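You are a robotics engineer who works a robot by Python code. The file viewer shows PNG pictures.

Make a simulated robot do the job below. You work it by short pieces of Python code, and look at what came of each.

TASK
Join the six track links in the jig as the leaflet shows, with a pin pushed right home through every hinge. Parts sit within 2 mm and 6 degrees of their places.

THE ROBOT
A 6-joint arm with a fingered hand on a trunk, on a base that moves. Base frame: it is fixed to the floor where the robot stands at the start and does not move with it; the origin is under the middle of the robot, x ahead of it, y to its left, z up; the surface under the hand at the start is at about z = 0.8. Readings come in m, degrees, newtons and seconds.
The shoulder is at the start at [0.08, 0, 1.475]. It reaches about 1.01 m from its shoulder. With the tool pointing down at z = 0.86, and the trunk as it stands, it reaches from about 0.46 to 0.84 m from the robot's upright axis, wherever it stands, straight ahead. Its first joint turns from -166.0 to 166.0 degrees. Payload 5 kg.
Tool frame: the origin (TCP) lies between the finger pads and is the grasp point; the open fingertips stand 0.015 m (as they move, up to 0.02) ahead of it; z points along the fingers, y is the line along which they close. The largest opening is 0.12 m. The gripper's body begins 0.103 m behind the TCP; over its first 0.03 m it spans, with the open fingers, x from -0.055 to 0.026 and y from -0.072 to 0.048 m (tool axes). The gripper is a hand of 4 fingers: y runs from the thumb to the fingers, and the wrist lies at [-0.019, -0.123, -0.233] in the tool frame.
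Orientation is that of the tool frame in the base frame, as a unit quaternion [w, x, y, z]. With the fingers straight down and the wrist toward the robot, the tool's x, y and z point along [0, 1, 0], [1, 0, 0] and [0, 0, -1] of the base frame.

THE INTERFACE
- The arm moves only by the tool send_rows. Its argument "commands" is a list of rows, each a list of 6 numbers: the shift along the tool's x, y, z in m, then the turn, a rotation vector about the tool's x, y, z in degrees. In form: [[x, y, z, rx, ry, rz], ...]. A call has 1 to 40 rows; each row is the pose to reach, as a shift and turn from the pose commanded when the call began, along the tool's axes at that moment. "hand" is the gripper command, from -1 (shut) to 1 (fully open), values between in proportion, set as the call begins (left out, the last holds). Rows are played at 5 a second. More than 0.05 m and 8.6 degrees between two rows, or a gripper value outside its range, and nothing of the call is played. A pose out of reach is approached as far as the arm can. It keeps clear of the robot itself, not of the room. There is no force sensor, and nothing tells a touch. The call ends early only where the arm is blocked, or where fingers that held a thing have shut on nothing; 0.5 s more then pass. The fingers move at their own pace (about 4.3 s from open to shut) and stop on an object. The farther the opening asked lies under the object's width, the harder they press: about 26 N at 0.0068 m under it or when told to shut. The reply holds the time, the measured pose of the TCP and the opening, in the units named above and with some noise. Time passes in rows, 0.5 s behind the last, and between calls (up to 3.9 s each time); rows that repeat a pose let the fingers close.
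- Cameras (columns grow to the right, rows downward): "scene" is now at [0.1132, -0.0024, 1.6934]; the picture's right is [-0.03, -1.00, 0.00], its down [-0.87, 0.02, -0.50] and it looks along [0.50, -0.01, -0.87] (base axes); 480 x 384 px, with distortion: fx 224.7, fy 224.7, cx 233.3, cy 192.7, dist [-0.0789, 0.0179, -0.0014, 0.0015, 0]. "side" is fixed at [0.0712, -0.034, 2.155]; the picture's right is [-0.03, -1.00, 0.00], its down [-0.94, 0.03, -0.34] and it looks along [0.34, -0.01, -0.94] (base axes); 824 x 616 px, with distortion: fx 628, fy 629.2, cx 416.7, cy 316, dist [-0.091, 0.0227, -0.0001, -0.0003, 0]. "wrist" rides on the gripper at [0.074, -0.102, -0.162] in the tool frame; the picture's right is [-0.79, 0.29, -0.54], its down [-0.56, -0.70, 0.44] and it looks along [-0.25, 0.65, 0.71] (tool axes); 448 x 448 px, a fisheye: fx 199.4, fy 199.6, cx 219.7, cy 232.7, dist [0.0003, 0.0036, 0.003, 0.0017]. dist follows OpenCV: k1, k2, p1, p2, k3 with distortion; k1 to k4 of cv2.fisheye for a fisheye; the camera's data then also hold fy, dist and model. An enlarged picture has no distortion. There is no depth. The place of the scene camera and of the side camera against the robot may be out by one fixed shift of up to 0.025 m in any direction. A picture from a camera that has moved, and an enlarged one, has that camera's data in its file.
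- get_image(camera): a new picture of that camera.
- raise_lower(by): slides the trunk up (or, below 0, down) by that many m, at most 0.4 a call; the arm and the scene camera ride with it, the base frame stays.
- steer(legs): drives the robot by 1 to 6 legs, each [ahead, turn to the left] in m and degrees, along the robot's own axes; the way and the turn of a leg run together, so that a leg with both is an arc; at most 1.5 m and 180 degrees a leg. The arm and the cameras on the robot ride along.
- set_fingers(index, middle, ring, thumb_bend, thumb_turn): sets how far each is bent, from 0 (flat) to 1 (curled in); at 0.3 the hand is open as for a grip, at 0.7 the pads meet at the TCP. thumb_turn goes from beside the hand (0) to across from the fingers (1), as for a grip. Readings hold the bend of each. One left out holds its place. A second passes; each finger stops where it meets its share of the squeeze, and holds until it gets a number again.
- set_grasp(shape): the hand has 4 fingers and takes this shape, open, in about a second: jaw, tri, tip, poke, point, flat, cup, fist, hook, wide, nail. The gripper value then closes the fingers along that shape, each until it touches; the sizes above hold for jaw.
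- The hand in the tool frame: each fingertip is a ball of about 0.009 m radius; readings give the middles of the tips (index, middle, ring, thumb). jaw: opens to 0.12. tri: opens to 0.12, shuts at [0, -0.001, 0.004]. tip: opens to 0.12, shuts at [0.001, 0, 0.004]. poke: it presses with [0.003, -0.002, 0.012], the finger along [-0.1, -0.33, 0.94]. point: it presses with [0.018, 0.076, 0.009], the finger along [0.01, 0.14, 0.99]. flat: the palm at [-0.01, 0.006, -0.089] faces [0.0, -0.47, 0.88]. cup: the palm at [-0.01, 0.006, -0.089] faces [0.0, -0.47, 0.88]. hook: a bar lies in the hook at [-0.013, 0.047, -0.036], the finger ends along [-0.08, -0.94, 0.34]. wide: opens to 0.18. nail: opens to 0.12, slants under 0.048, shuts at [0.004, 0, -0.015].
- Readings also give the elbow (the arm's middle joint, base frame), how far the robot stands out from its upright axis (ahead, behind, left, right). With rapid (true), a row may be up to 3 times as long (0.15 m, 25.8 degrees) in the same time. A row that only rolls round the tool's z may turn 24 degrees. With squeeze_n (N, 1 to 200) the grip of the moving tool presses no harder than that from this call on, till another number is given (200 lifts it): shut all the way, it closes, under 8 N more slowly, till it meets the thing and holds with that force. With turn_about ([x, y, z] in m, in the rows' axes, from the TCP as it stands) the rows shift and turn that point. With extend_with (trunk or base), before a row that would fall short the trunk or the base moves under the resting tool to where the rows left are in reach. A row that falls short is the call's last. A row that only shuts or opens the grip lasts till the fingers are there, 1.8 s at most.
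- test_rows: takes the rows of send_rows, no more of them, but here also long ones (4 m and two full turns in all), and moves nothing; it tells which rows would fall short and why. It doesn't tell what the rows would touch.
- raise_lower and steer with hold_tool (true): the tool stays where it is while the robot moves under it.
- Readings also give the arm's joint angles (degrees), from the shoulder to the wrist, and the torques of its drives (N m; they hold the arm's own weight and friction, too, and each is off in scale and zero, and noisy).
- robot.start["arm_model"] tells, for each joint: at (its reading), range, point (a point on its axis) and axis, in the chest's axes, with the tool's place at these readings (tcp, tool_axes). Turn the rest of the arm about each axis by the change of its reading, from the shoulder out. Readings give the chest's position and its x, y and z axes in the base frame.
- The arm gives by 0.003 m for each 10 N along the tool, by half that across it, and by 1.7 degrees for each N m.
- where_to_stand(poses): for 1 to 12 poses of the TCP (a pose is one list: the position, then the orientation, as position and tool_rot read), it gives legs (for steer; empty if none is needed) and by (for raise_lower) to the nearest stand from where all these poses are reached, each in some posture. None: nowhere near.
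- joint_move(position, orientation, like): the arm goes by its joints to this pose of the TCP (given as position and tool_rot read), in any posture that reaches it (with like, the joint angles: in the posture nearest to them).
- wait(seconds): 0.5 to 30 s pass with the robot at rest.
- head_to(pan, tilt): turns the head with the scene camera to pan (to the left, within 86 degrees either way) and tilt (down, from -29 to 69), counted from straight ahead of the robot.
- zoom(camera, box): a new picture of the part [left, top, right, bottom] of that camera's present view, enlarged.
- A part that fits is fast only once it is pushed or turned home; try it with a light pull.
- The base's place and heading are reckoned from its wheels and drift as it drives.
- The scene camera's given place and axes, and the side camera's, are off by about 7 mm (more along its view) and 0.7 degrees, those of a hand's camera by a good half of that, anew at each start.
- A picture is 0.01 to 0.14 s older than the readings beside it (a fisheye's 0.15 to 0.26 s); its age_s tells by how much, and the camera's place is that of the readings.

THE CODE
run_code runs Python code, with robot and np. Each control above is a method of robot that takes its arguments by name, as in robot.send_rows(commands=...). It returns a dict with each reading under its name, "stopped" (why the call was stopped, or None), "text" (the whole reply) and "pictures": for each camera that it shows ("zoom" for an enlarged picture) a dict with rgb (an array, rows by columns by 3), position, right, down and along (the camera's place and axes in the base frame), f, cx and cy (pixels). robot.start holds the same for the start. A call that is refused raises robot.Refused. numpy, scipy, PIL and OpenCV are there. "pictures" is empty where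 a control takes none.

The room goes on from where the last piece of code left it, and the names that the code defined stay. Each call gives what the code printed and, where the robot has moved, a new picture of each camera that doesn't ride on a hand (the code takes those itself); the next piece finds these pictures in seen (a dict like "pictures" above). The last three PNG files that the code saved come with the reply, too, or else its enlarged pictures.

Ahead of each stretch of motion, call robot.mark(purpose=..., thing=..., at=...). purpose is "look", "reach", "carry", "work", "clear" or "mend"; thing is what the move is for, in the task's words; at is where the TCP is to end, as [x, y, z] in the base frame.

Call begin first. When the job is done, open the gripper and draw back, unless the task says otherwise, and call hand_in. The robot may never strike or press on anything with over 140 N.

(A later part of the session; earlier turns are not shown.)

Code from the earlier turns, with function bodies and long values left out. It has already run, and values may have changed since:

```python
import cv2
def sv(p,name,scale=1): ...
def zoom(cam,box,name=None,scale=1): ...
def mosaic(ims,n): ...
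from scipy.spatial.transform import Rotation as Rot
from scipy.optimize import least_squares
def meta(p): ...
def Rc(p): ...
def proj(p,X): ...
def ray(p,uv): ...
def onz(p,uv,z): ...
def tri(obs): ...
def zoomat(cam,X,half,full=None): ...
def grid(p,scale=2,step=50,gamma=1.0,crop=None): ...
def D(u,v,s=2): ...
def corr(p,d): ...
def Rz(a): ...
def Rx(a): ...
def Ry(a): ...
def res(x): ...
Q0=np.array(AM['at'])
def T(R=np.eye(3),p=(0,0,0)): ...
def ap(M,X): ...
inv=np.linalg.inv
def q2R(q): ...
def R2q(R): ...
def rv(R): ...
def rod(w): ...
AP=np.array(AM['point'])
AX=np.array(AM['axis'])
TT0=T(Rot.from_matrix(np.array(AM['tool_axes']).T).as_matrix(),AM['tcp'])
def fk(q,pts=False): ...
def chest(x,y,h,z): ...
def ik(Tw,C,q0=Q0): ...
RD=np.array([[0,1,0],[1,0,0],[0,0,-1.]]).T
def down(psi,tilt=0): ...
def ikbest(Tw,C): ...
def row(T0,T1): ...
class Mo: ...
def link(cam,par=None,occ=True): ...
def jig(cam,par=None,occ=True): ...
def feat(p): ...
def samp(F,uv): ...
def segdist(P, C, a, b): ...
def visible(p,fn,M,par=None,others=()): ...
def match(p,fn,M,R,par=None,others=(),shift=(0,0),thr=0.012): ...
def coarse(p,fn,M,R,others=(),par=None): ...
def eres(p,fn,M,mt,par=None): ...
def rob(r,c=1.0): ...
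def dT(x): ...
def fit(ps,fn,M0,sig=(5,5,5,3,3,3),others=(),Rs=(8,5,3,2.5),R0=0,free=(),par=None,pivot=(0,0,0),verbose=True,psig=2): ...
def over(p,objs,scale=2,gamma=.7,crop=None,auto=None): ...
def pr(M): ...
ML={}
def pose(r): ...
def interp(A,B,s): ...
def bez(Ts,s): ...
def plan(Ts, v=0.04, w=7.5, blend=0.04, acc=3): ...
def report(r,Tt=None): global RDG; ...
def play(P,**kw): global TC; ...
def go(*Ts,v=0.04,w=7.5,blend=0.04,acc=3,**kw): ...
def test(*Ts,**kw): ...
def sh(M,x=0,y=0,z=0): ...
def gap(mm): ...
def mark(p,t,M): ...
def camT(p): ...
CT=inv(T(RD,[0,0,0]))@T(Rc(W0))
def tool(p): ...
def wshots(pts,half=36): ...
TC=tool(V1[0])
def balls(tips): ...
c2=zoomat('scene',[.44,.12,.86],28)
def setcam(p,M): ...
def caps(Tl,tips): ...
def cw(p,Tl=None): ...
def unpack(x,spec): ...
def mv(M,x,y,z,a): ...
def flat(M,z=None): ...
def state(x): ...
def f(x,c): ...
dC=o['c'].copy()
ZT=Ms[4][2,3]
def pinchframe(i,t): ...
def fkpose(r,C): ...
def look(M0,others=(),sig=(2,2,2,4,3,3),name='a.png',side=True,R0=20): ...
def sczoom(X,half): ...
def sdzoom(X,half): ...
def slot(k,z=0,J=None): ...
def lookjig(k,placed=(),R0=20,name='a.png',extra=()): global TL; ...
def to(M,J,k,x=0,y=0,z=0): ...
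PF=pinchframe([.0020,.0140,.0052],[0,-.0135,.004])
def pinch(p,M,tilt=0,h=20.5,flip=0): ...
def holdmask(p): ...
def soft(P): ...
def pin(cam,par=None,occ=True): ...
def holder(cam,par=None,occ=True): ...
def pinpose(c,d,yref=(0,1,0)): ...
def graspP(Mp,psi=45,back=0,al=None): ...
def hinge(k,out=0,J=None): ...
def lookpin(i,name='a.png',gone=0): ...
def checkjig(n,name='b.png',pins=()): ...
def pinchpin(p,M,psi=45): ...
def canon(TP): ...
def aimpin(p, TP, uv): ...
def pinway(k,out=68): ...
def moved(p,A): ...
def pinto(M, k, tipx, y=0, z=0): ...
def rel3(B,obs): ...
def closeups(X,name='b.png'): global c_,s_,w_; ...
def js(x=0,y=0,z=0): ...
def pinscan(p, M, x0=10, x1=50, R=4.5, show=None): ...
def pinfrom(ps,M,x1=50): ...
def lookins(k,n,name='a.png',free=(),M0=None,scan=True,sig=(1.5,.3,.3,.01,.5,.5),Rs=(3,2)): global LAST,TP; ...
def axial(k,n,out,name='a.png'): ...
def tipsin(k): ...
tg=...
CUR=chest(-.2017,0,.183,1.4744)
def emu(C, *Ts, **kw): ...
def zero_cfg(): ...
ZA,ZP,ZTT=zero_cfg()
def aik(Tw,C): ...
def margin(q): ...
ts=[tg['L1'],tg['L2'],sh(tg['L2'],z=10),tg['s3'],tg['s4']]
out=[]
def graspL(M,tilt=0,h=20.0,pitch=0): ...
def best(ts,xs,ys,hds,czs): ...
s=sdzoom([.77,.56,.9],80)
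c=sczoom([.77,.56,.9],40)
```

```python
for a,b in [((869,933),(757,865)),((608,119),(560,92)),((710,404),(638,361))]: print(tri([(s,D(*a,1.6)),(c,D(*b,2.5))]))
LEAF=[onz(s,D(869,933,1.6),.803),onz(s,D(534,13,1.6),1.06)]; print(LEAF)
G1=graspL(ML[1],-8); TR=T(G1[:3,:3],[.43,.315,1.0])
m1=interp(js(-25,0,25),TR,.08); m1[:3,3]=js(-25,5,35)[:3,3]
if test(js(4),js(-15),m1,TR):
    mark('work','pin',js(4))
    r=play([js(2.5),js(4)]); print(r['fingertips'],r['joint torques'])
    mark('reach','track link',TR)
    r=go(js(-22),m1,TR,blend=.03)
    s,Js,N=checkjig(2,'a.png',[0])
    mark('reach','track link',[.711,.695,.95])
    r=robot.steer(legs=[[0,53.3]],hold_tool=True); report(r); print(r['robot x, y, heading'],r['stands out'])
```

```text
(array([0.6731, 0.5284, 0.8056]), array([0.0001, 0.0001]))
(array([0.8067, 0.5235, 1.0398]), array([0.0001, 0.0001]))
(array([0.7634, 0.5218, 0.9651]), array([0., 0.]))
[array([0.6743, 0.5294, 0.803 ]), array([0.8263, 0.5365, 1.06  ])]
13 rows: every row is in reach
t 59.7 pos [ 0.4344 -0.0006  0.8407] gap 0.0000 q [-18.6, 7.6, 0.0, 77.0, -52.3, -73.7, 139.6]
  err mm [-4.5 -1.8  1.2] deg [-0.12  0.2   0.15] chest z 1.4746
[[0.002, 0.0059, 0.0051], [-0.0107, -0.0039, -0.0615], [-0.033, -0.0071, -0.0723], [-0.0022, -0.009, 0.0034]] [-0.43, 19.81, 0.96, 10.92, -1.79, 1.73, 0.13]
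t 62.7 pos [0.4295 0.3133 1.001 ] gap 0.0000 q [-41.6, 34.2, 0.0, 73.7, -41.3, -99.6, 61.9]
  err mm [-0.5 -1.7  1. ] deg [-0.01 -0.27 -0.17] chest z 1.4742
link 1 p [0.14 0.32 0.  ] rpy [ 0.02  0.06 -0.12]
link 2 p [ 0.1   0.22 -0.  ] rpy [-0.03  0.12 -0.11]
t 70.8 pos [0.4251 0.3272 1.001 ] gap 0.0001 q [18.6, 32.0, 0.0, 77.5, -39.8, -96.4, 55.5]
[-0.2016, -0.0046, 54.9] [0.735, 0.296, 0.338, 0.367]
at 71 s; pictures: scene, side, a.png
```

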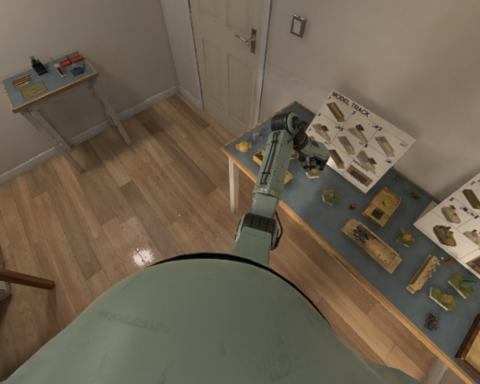

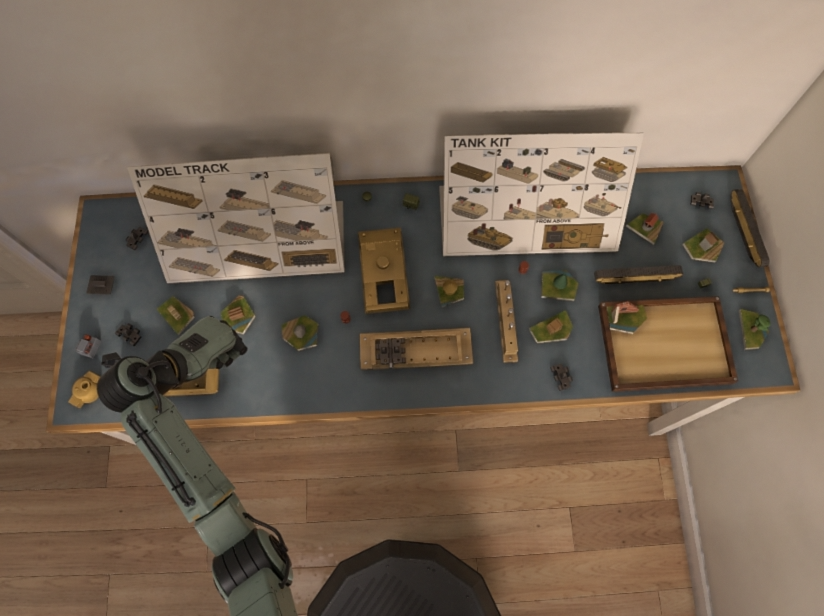

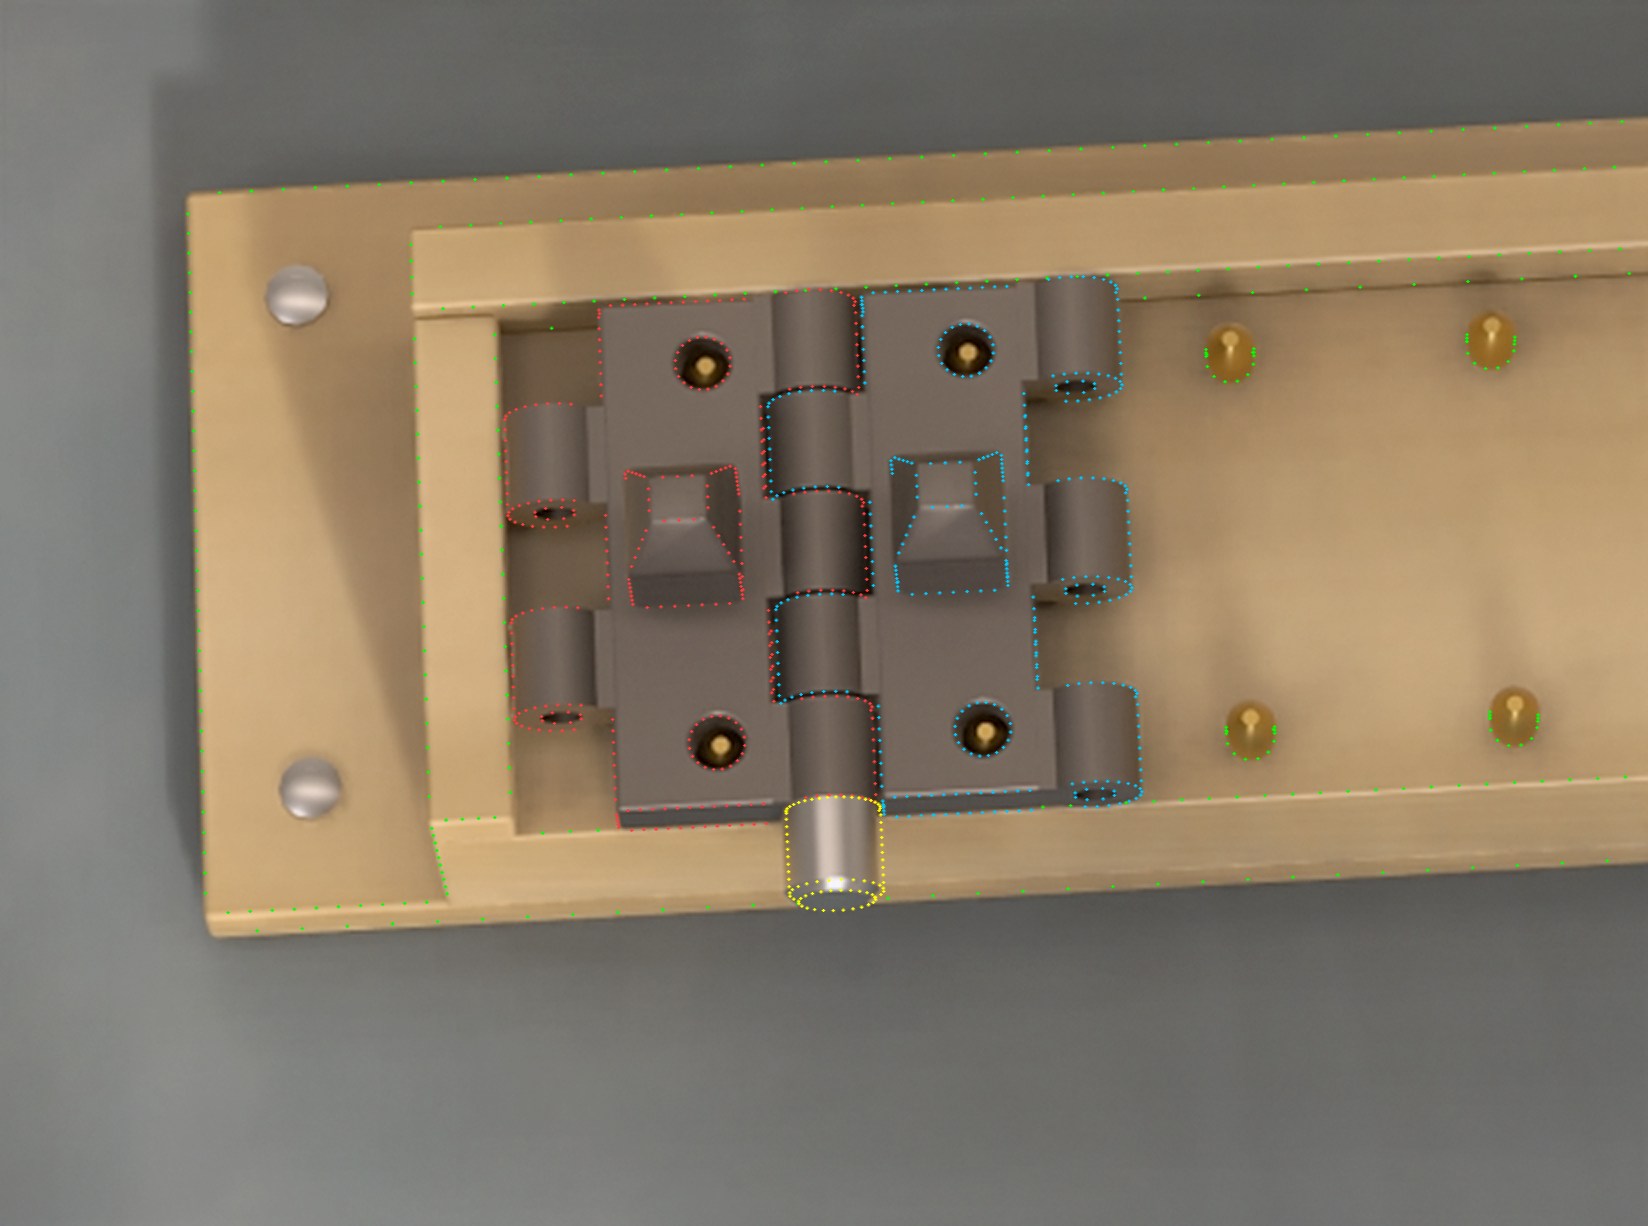

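```python
BW=np.eye(4)
DC=inv(camT(c2))@camT(corr(c2,dC))
def tool(p): return BW@camT(p)@inv(CT)
def pose(r): return BW@T(q2R(r['tool_rot']),r['position'])
def cs(p): return setcam(p,BW@camT(p)@DC)
def sczoom(X,half):
    full=robot.get_image(camera='scene')['pictures']['scene']; return cs(zoomat('scene',X,half,cs(full)))
def wshots(pts,half=36):
    full=robot.get_image(camera='wrist')['pictures']['wrist']
    hs=half if isinstance(half,(list,tuple)) else [half]*len(pts)
    out=[zoomat('wrist',X,h,cw(full)) for X,h in zip(pts,hs)]
    for p in out+[full]: p['tips']=np.array(RDG['fingertips'])
    return out,full
def mark(p,t,M): robot.mark(purpose=p,thing=t,at=[float(v) for v in ap(inv(BW),(M[:3,3] if np.ndim(M)==2 else M))])
def curchest():
    a=np.array(RDG['chest axes']); return BW@chest(*RDG['chest position'][:2],np.degrees(np.arctan2(a[0,1],a[0,0])),RDG['chest position'][2])
def reloc(items,R0=70,name='a.png'):
    # items: (picture, model, world pose, others); mends the drift of the wheels' reckoning
    global BW,TC
    mts=[]; ims=[]
    for q,fn,M0,oth in items:
        M=fit(q,fn,M0,(15,15,1,.2,.2,2),R0=R0,others=(),Rs=(10,7,4,2.5)); A=M@inv(M0); o2=[(f_,A@m) for f_,m in oth]
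        mts.append(match(q,fn,M,2.5,None,o2)); ims.append(cv2.resize(over(q,[(fn,M)],1.4),(600,600),interpolation=cv2.INTER_AREA))
    c=T(p=curchest()[:3,3])
    def A_(x): return c@T(Rz(x[2]),[x[0]/1000,x[1]/1000,0])@inv(c)
    def f(x): return np.concatenate([eres(setcam(q,A_(x)@camT(q)),fn,M0,mt)*np.linalg.norm(q['position']-M0[:3,3])/q['f']*1000/np.sqrt(len(mt[0])) for (q,fn,M0,_),mt in zip(items,mts)])
    s=least_squares(f,np.zeros(3)); print('drift mm,mm,deg',s.x.round(2),'rms mm',np.sqrt(2*s.cost/len(items)).round(2)); sv(mosaic(ims,3),name)
    return A_(s.x)
r=robot.steer(legs=[[0.473,0]]); report(r); print(r['robot x, y, heading'])
r=robot.raise_lower(by=-0.05); report(r); print(pr(curchest()))
V,F=wshots([ML[1][:3,3]],36)
def placed(n,k): return [(link,slot(i)) for i in range(n)]+[(pin,hinge(j)) for j in range(k)]
A=reloc([(cw(V[0]),link,ML[1],[]),(sczoom(ML[2][:3,3],25),link,ML[2],[]),(sczoom(ML[1][:3,3],25),link,ML[1],[])])
sv(F,'b.png',2)
```

```text
t 74.3 pos [0.7002 0.7261 0.9998] gap 0.0005 q [18.6, 31.9, 0.0, 77.5, -39.8, -96.4, 55.6]
[0.0773, 0.3962, 55.0]
t 75.5 pos [0.7015 0.7237 0.9509] gap 0.0005 q [18.6, 32.0, 0.0, 77.5, -39.8, -96.4, 55.6]
p [  75.6  394.6 1425. ] rpy [ 0.  0. 55.]
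link n [382] med [0.28] d [-26.8   20.54   0.53   0.02  -0.04   1.4 ] sd [0.5  0.3  0.67 0.18 0.17 0.19]
link n [203] med [1.15] d [-27.68 -23.38   0.02   0.    -0.     1.4 ] sd [0.46 0.36 0.99 0.2  0.2  0.66]
link n [211] med [0.35] d [-16.84  36.23   0.11   0.    -0.01   1.36] sd [0.57 0.56 0.99 0.2  0.2  0.5 ]
drift mm,mm,deg [  8.6  -39.61   0.48] rms mm 4.26
at 75 s; pictures: scene, side, a.png, b.png
```

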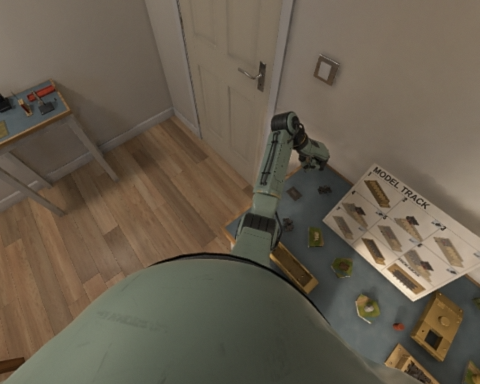

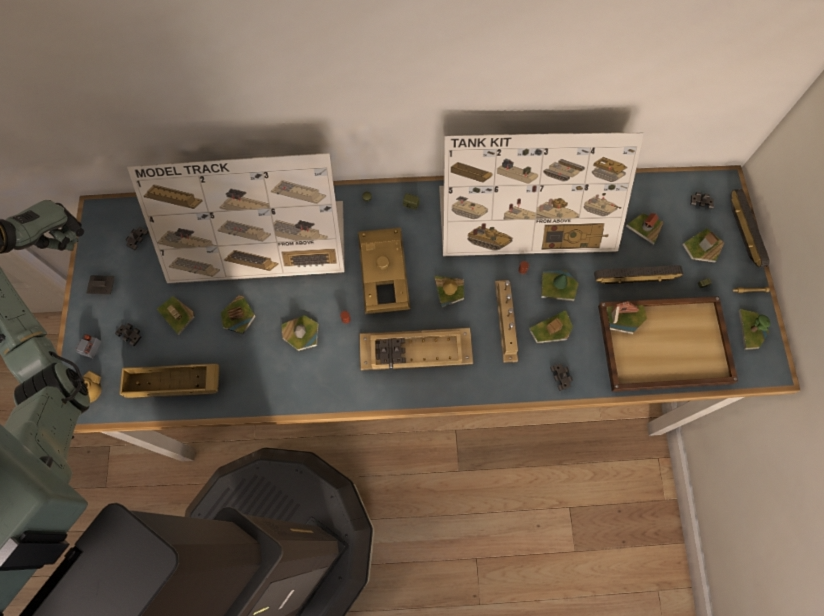

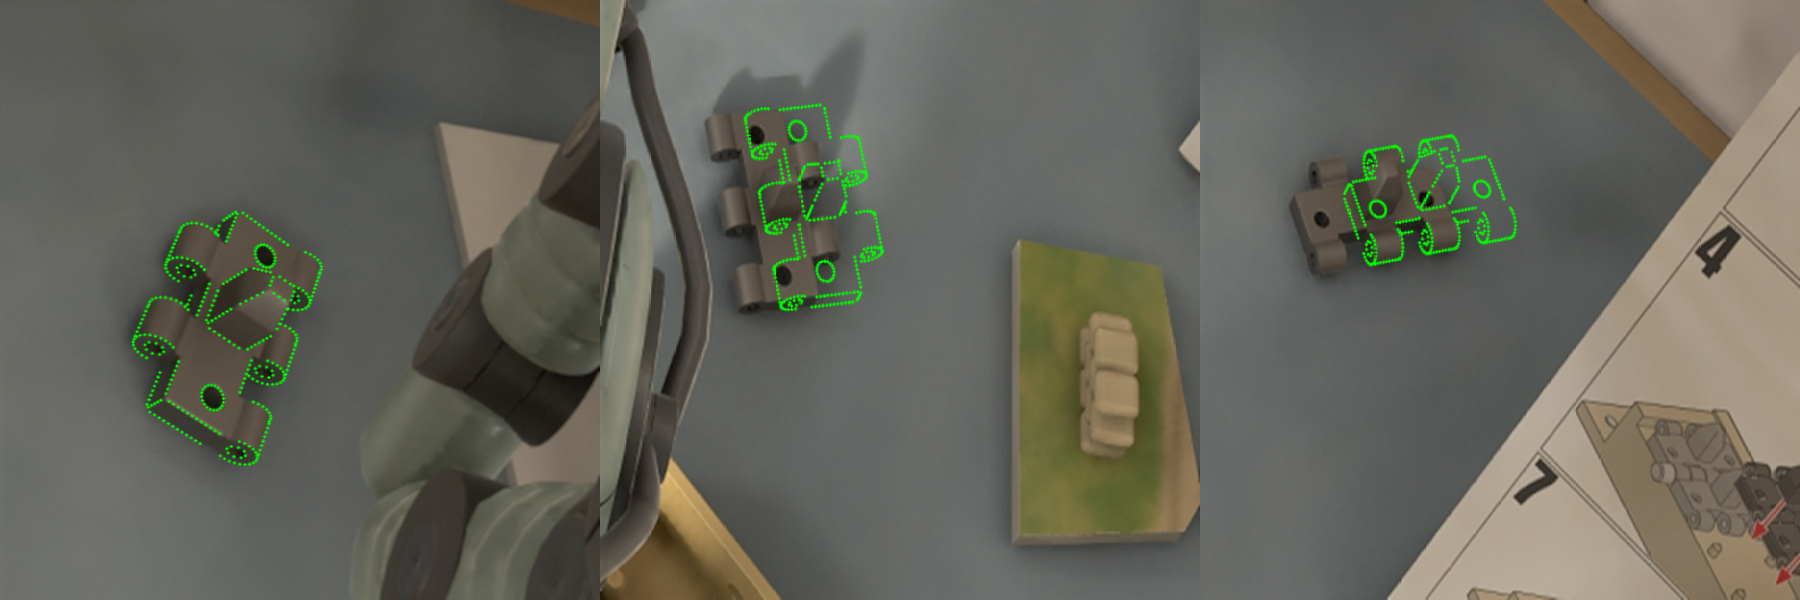

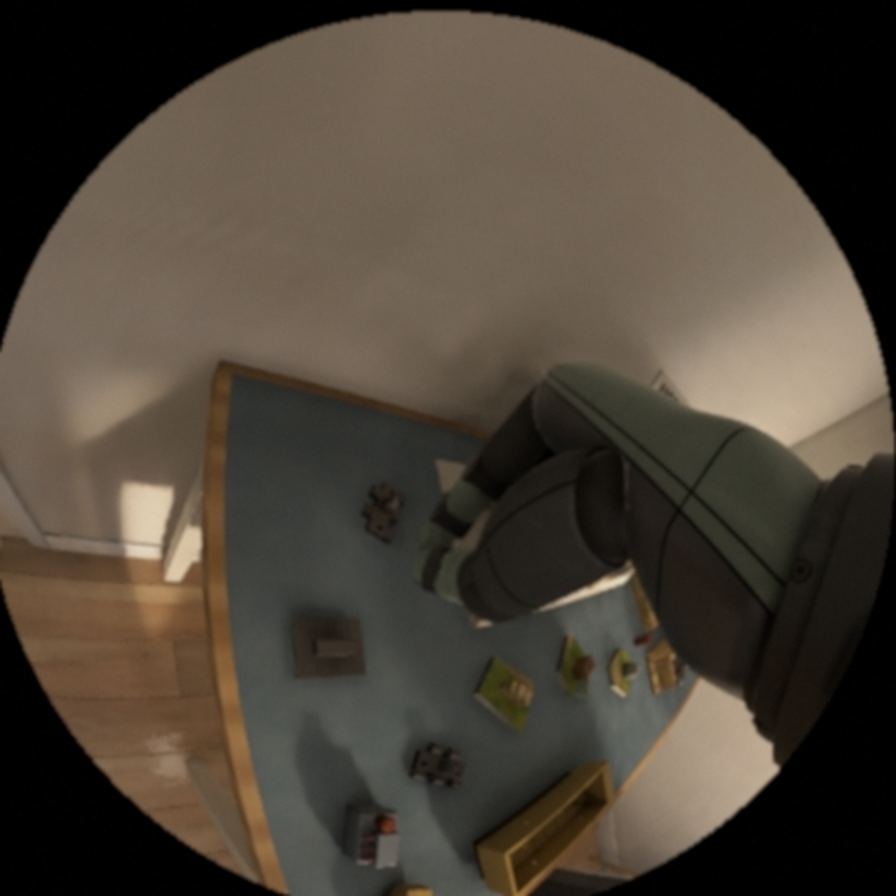

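```python
def planar(A): return T(Rz(np.degrees(np.arctan2(A[1,0],A[0,0]))),[A[0,3],A[1,3],0])
M=fit(cw(V[0]),link,ML[1],(15,15,1,.2,.2,2),R0=70,Rs=(10,7,4,2.5)); BW=planar(flat(ML[1])@inv(flat(M)))@BW
V,F=wshots([ML[1][:3,3],ML[2][:3,3]],28)
A=reloc([(cw(V[0]),link,ML[1],[]),(cw(V[1]),link,ML[2],[])],R0=30,name='b.png'); BW=A@BW
SH=np.array([.016,-.001,.004]); DC=inv(T(p=SH)@camT(c2))@camT(corr(c2,dC))
def cs(p): return setcam(p,BW@T(p=SH)@camT(p)@DC)
def resync():
    global TC
    a=pose(RDG); b=tool(robot.get_image(camera='wrist')['pictures']['wrist']); c=curchest()@fk(RDG['joint angles'])
    print(pr(a),'\n',pr(b),'\n',pr(c)); TC=interp(b,sh(interp(a,c,.5),z=-1.2),.6); print('chest',pr(curchest()))
resync()
G=sh(graspL(ML[1],-8),z=6); print(aik(G,curchest()),aik(graspL(slot(2),-8),curchest()))
way=[sh(G,-4,10,45),G]
if test(*way):
    mark('reach','track link',G)
    r=play(soft(plan([TC,*way],v=0.025,blend=0.03)),hand=gap(26)); print(r['fingertips'],r['joint torques'])
    p,M,c=look(ML[1],sig=(2,2,1,.15,.15,1))
```

```text
link n [382] med [0.28] d [-26.8   20.54   0.53   0.02  -0.04   1.4 ] sd [0.5  0.3  0.67 0.18 0.17 0.19]
link n [386] med [0.32] d [-0.55  0.05  1.22  0.03 -0.06 -0.02] sd [0.44 0.28 0.61 0.17 0.17 0.15]
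link n [393] med [0.28] d [ 0.39 -1.18  0.79  0.01 -0.03 -0.08] sd [0.58 0.06 0.63 0.18 0.17 0.16]
drift mm,mm,deg [ 1.44 -0.63  0.08] rms mm 0.53
p [717.87 695.   950.9 ] rpy [176.82   7.7   57.3 ] 
 p [715.87 695.8  950.14] rpy [176.74   7.74  57.17] 
 p [716.38 696.66 951.02] rpy [176.8    7.68  57.32]
chest p [  84.56  380.39 1425.  ] rpy [ 0.    0.   53.68]
[ 28.7019  37.5718   0.      47.2015 -39.3735 -71.2485  63.6692] [118.7746  19.6225   0.      81.8944  32.4451 -76.6129 -65.7492]
7 rows: every row is in reach
t 77.9 pos [0.7813 0.6518 0.8293] gap 0.0278 q [28.7, 37.2, 0.0, 47.9, -39.4, -71.2, 63.3]
  err mm [ 0.4  0.4 -0.6] deg [ 0.02 -0.14  0.3 ] chest z 1.4250
[[0.0012, 0.0236, 0.0049], [-0.0113, -0.0033, -0.0557], [-0.0335, -0.0079, -0.0651], [0.0003, -0.0223, 0.0024]] [-0.55, 25.75, 1.39, 10.57, -1.33, 0.31, 0.14]
tool p [796.45 620.96 828.56] rpy [176.71   7.83  57.14]
link n [260] med [0.33] d [ 0.92  2.92 -0.74  0.01  0.01 -0.02] sd [0.25 0.23 0.4  0.14 0.14 0.17]
link p [798.4  623.02 798.46] rpy [  0.01   0.01 -28.81]
tips in link [[23.11, -3.72, 26.44], [-22.81, -1.39, 26.42]]
at 78 s; pictures: scene, side, b.png, a.png
```

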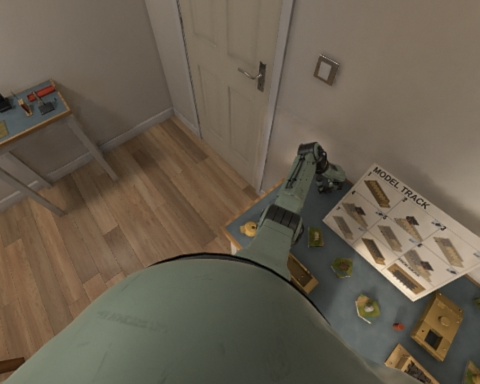

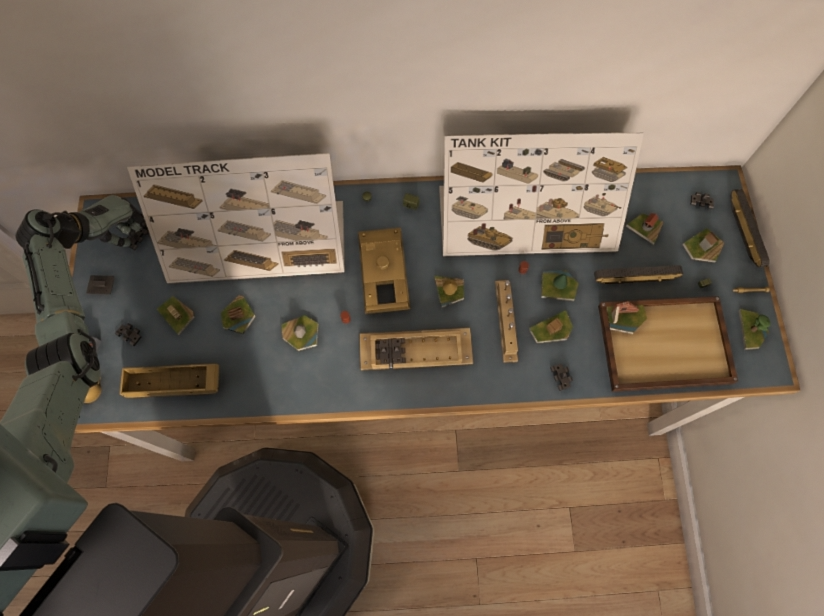

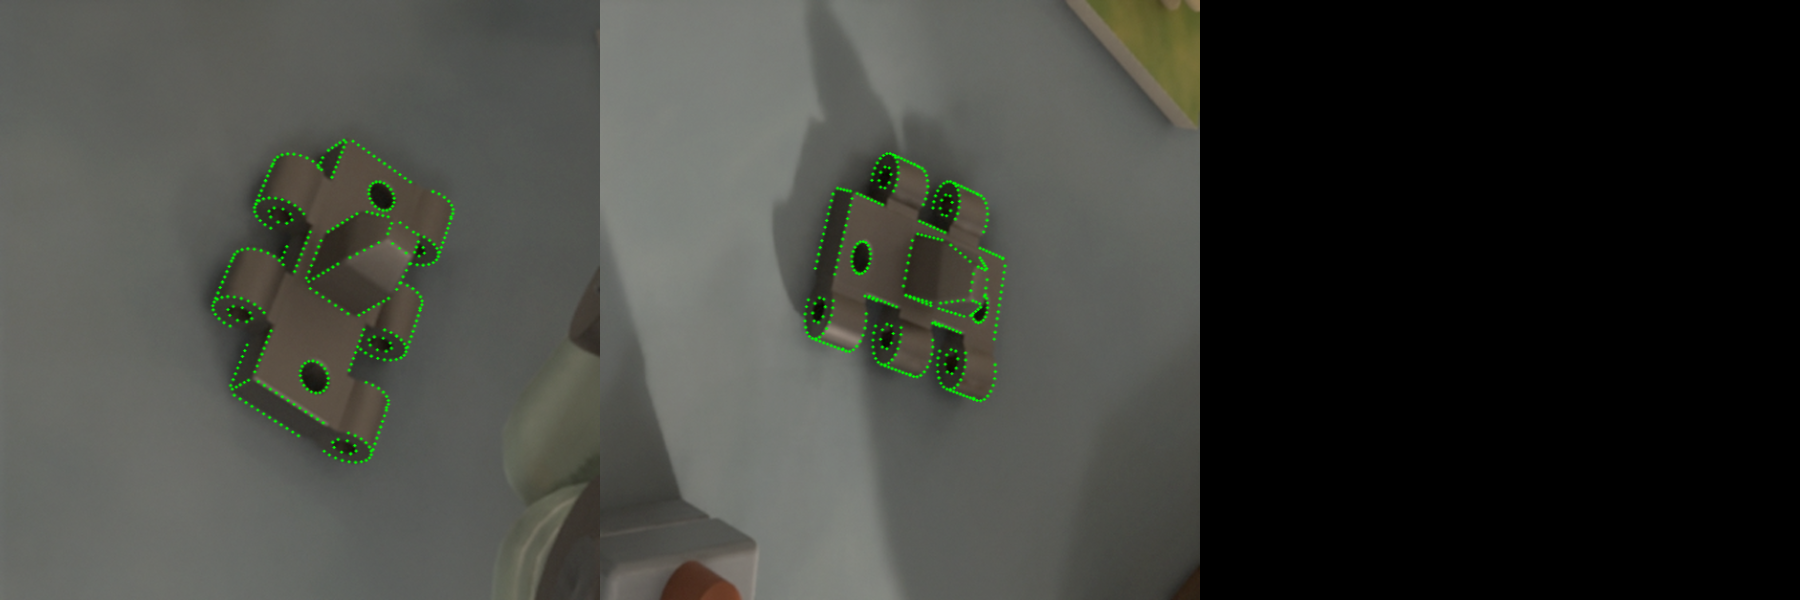

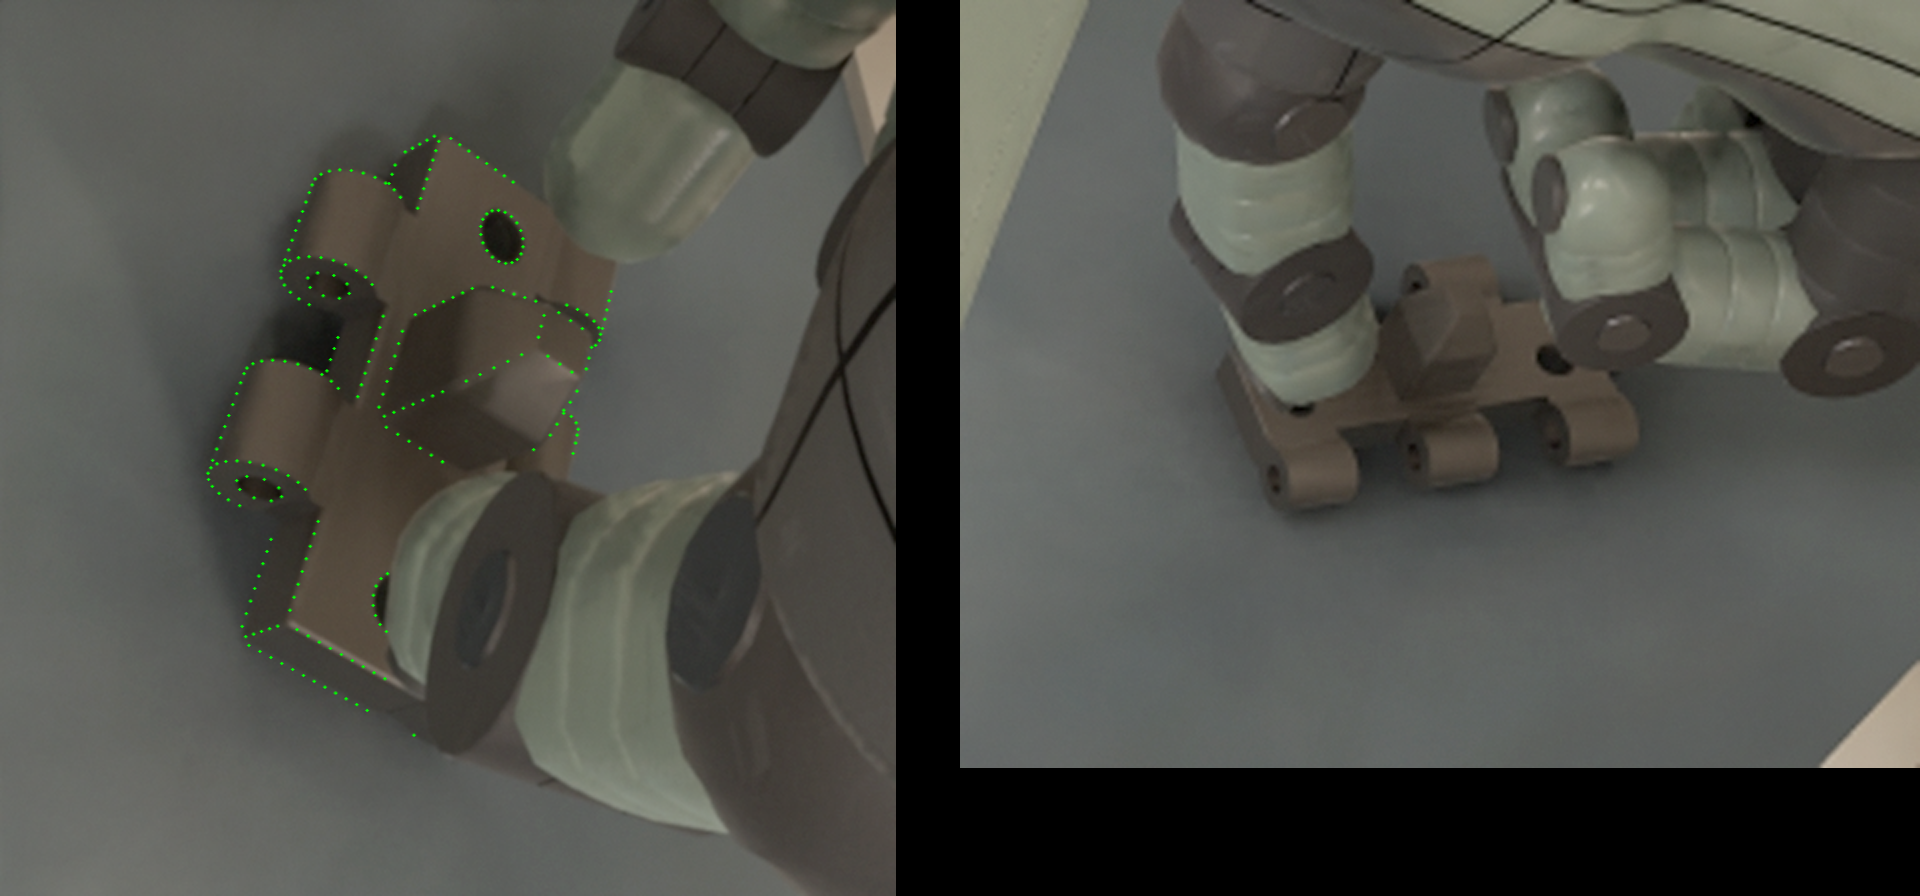

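```python
def pinch(p,M,tilt=0,h=20.0,pitch=0):
    G=graspL(M,tilt,h,pitch)@inv(p['Tl'])@TC
    mark('reach','track link',G)
    go(G,v=0.004,acc=1)
    r=play([G],hand=-1,squeeze_n=12); print(r['fingertips'],r['bend'],r['joint torques'])
pinch(p,M,-8,19.9)
p,M,c=look(M)
TL=inv(p['Tl'])@M
G=slot(2,20)@inv(TL)
def at(A,B,f,pos): m=interp(A,B,f); m[:3,3]=pos; return m
way=[sh(TC,-3,6,40),at(TC,G,0,[.66,.63,.95]),at(TC,G,.4,[.61,.38,.96]),at(TC,G,.8,[.56,.10,.95]),sh(G,y=-5,z=40),sh(G,y=-2)]
test(*way,v=.04,blend=.08)
print([aik(q,curchest()).round(0).tolist() for q in way])
```

```text
t 78.5 pos [0.7827 0.6534 0.8238] gap 0.0278 q [28.6, 38.4, 0.0, 44.9, -39.4, -70.4, 64.7]
  err mm [ 0.5 -0.  -0.5] deg [-0.    0.11 -0.07] chest z 1.4250
t 80.0 pos [0.7829 0.6535 0.8242] gap 0.0200 q [28.7, 38.4, 0.0, 45.0, -39.3, -70.4, 64.7]
  err mm [ 0.7  0.1 -0.1] deg [0.15 0.07 0.09] chest z 1.4250
[[0.0012, 0.0169, 0.0036], [-0.0111, -0.0041, -0.0638], [-0.0328, -0.0086, -0.0735], [0.0002, -0.0203, 0.003]] [0.65, 0.98, 0.99, 0.64, 1.0] [-0.37, 26.25, 1.14, 9.63, -1.18, 0.29, 0.12]
tool p [797.66 623.3  824.03] rpy [177.27   7.74  56.86]
link n [204] med [0.29] d [ 3.99  0.44  2.41 -0.29 -2.3   0.09] sd [0.4  0.37 0.62 0.61 0.43 0.3 ]
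link p [802.7  621.06 800.89] rpy [ -0.29  -2.29 -28.71]
tips in link [[12.36, -1.07, 19.74], [-24.81, 0.66, 20.21]]
25 rows: every row is in reach
[[28.0, 37.0, 0.0, 54.0, -38.0, -77.0, 60.0], [21.0, 21.0, 0.0, 96.0, -40.0, -101.0, 49.0], [55.0, 3.0, 0.0, 123.0, -18.0, -90.0, 11.0], [100.0, 13.0, 0.0, 109.0, 17.0, -86.0, -36.0], [118.0, 22.0, 0.0, 89.0, 29.0, -86.0, -60.0], [118.0, 21.0, 0.0, 84.0, 30.0, -81.0, -63.0]]
at 80 s; pictures: scene, side, a.png
```

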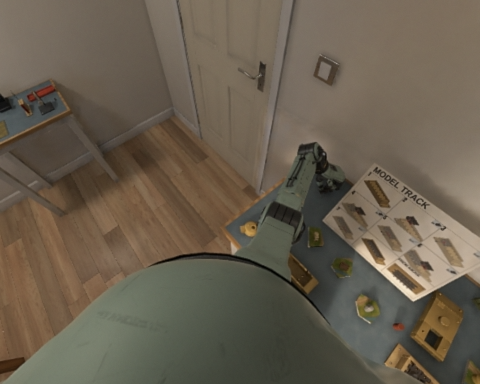

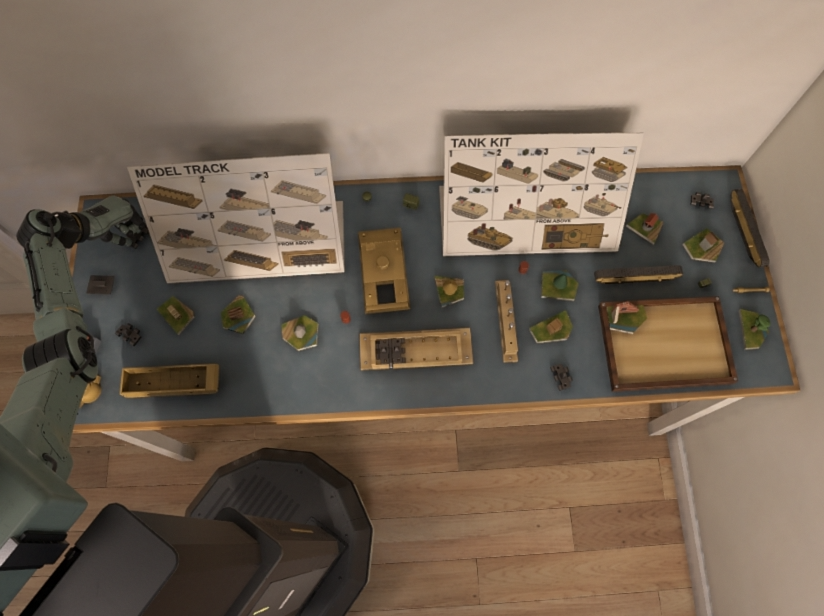

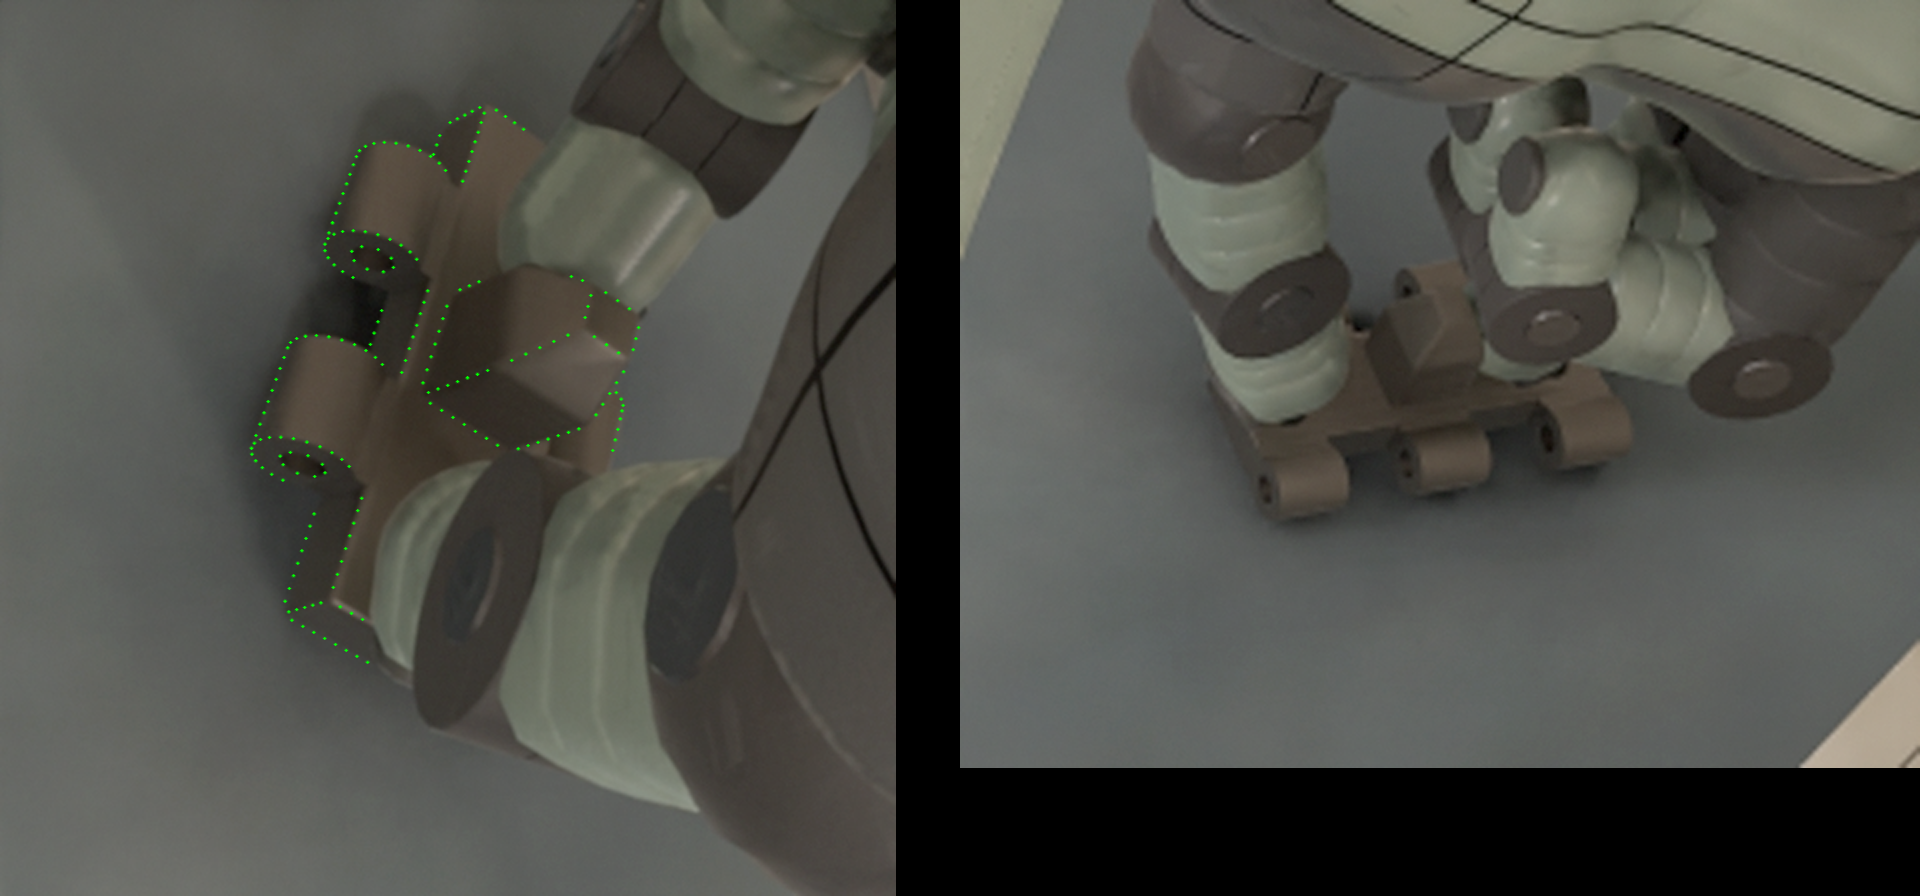

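```python
mark('mend','track link',sh(TC,z=4))
r=play([TC],hand=gap(27)); print(r['fingertips'])
r=play(soft([sh(TC,2.5,-1.4,4.5)])); print(r['fingertips'])
p,M,c=look(flat(M,ZT),sig=(3,3,1,.15,.15,1))
```

```text
t 81.3 pos [0.7829 0.6535 0.8242] gap 0.0270 q [28.6, 38.3, 0.0, 45.0, -39.4, -70.4, 64.7]
  err mm [ 0.7  0.1 -0.1] deg [0.15 0.07 0.09] chest z 1.4250
[[0.0011, 0.0214, 0.0057], [-0.0123, -0.0046, -0.0589], [-0.0327, -0.0081, -0.0681], [0.0002, -0.0229, 0.0036]]
t 81.9 pos [0.785  0.6521 0.8288] gap 0.0277 q [28.8, 38.6, 0.0, 45.2, -39.2, -70.6, 64.2]
  err mm [ 0.3  0.  -0. ] deg [0.15 0.07 0.09] chest z 1.4250
[[0.0009, 0.0219, 0.0053], [-0.0115, -0.005, -0.0559], [-0.034, -0.0082, -0.0656], [0.0002, -0.0229, 0.0036]]
tool p [799.63 622.13 827.94] rpy [177.24   7.71  56.94]
link n [221] med [0.32] d [-0.6  -0.93  1.02 -0.01 -0.02 -0.57] sd [0.32 0.29 0.49 0.14 0.14 0.2 ]
link p [801.73 620.52 800.22] rpy [ -0.01  -0.02 -29.27]
tips in link [[19.49, -0.77, 23.39], [-25.29, 1.44, 23.05]]
at 82 s; pictures: scene, side, a.png
```

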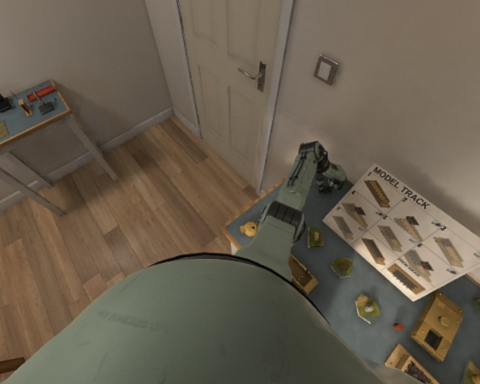

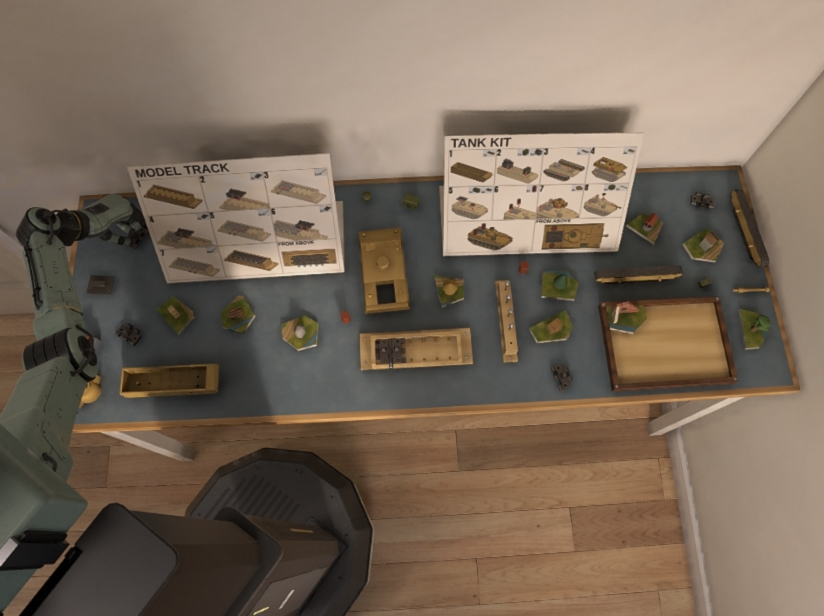

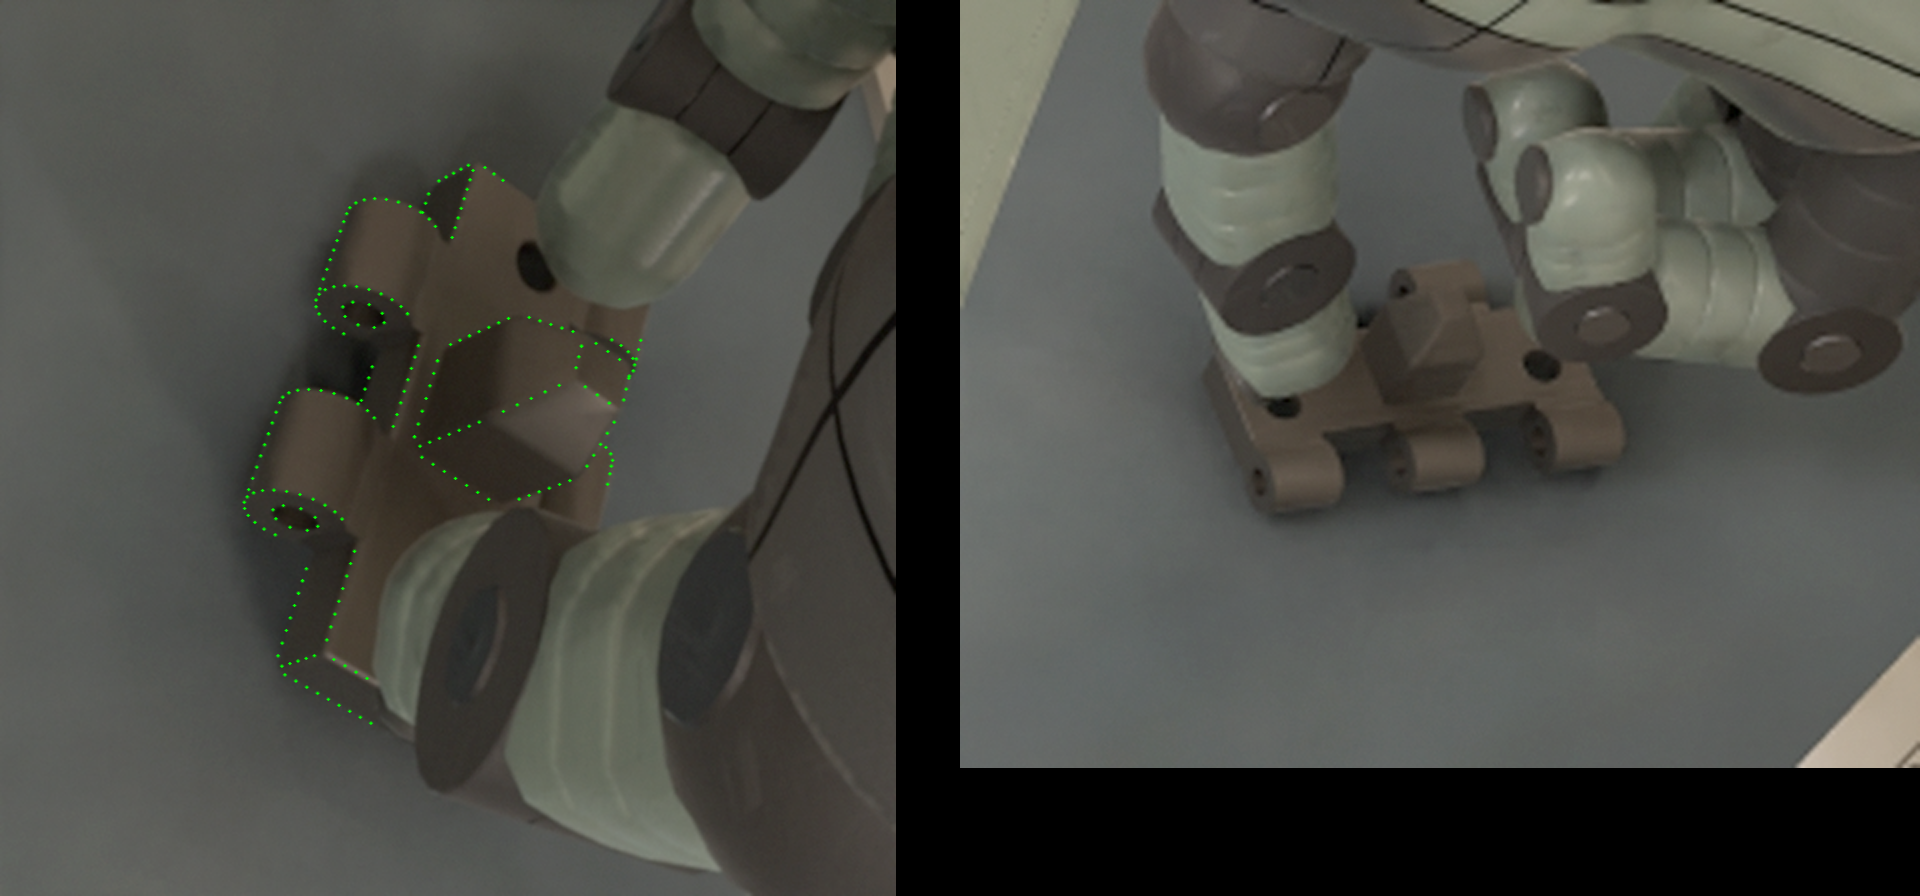

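```python
def pinch(p,M,tilt=0,h=20.7,pitch=0,purpose='reach'):
    G=graspL(M,tilt,h,pitch)@inv(p['Tl'])@TC
    mark(purpose,'track link',G); dz=(TC[2,3]-G[2,3])*1000
    play([sh(G,z=max(2.2,dz*.6)),sh(G,z=2),sh(G,z=1),G],hand=gap(16))
    r=play([G],hand=-1,squeeze_n=12); print(r['fingertips'],r['bend'],r['joint torques'])
pinch(p,M,-8,20.6,purpose='mend')
p,M,c=look(M)
```

```text
t 83.2 pos [0.7856 0.6506 0.8257] gap 0.0161 q [28.9, 38.7, 0.0, 44.6, -39.8, -69.9, 64.8]
  err mm [-0.6  0.1 -0.7] deg [ 0.02 -0.18  0.34] chest z 1.4250
t 84.5 pos [0.7855 0.6506 0.826 ] gap 0.0087 q [28.9, 38.7, 0.0, 44.6, -39.8, -70.0, 64.7]
  err mm [-0.7  0.1 -0.4] deg [-0.14 -0.13  0.34] chest z 1.4251
[[0.0021, 0.0111, 0.0047], [-0.0114, -0.0042, -0.0638], [-0.0329, -0.0075, -0.0714], [0.0011, -0.0127, 0.0033]] [0.68, 0.97, 0.99, 0.67, 1.0] [-0.92, 25.78, 0.81, 9.66, -1.06, 0.16, 0.13]
tool p [801.28 619.54 825.84] rpy [176.67   7.72  56.74]
link n [193] med [0.27] d [-0.76  0.71 -0.65 -0.33  0.07  1.32] sd [0.33 0.41 0.64 0.82 0.41 0.28]
link p [801.35 621.43 799.57] rpy [ -0.34   0.05 -27.96]
tips in link [[12.26, -1.35, 21.98], [-11.57, -0.13, 22.12]]
at 84 s; pictures: scene, side, a.png
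```

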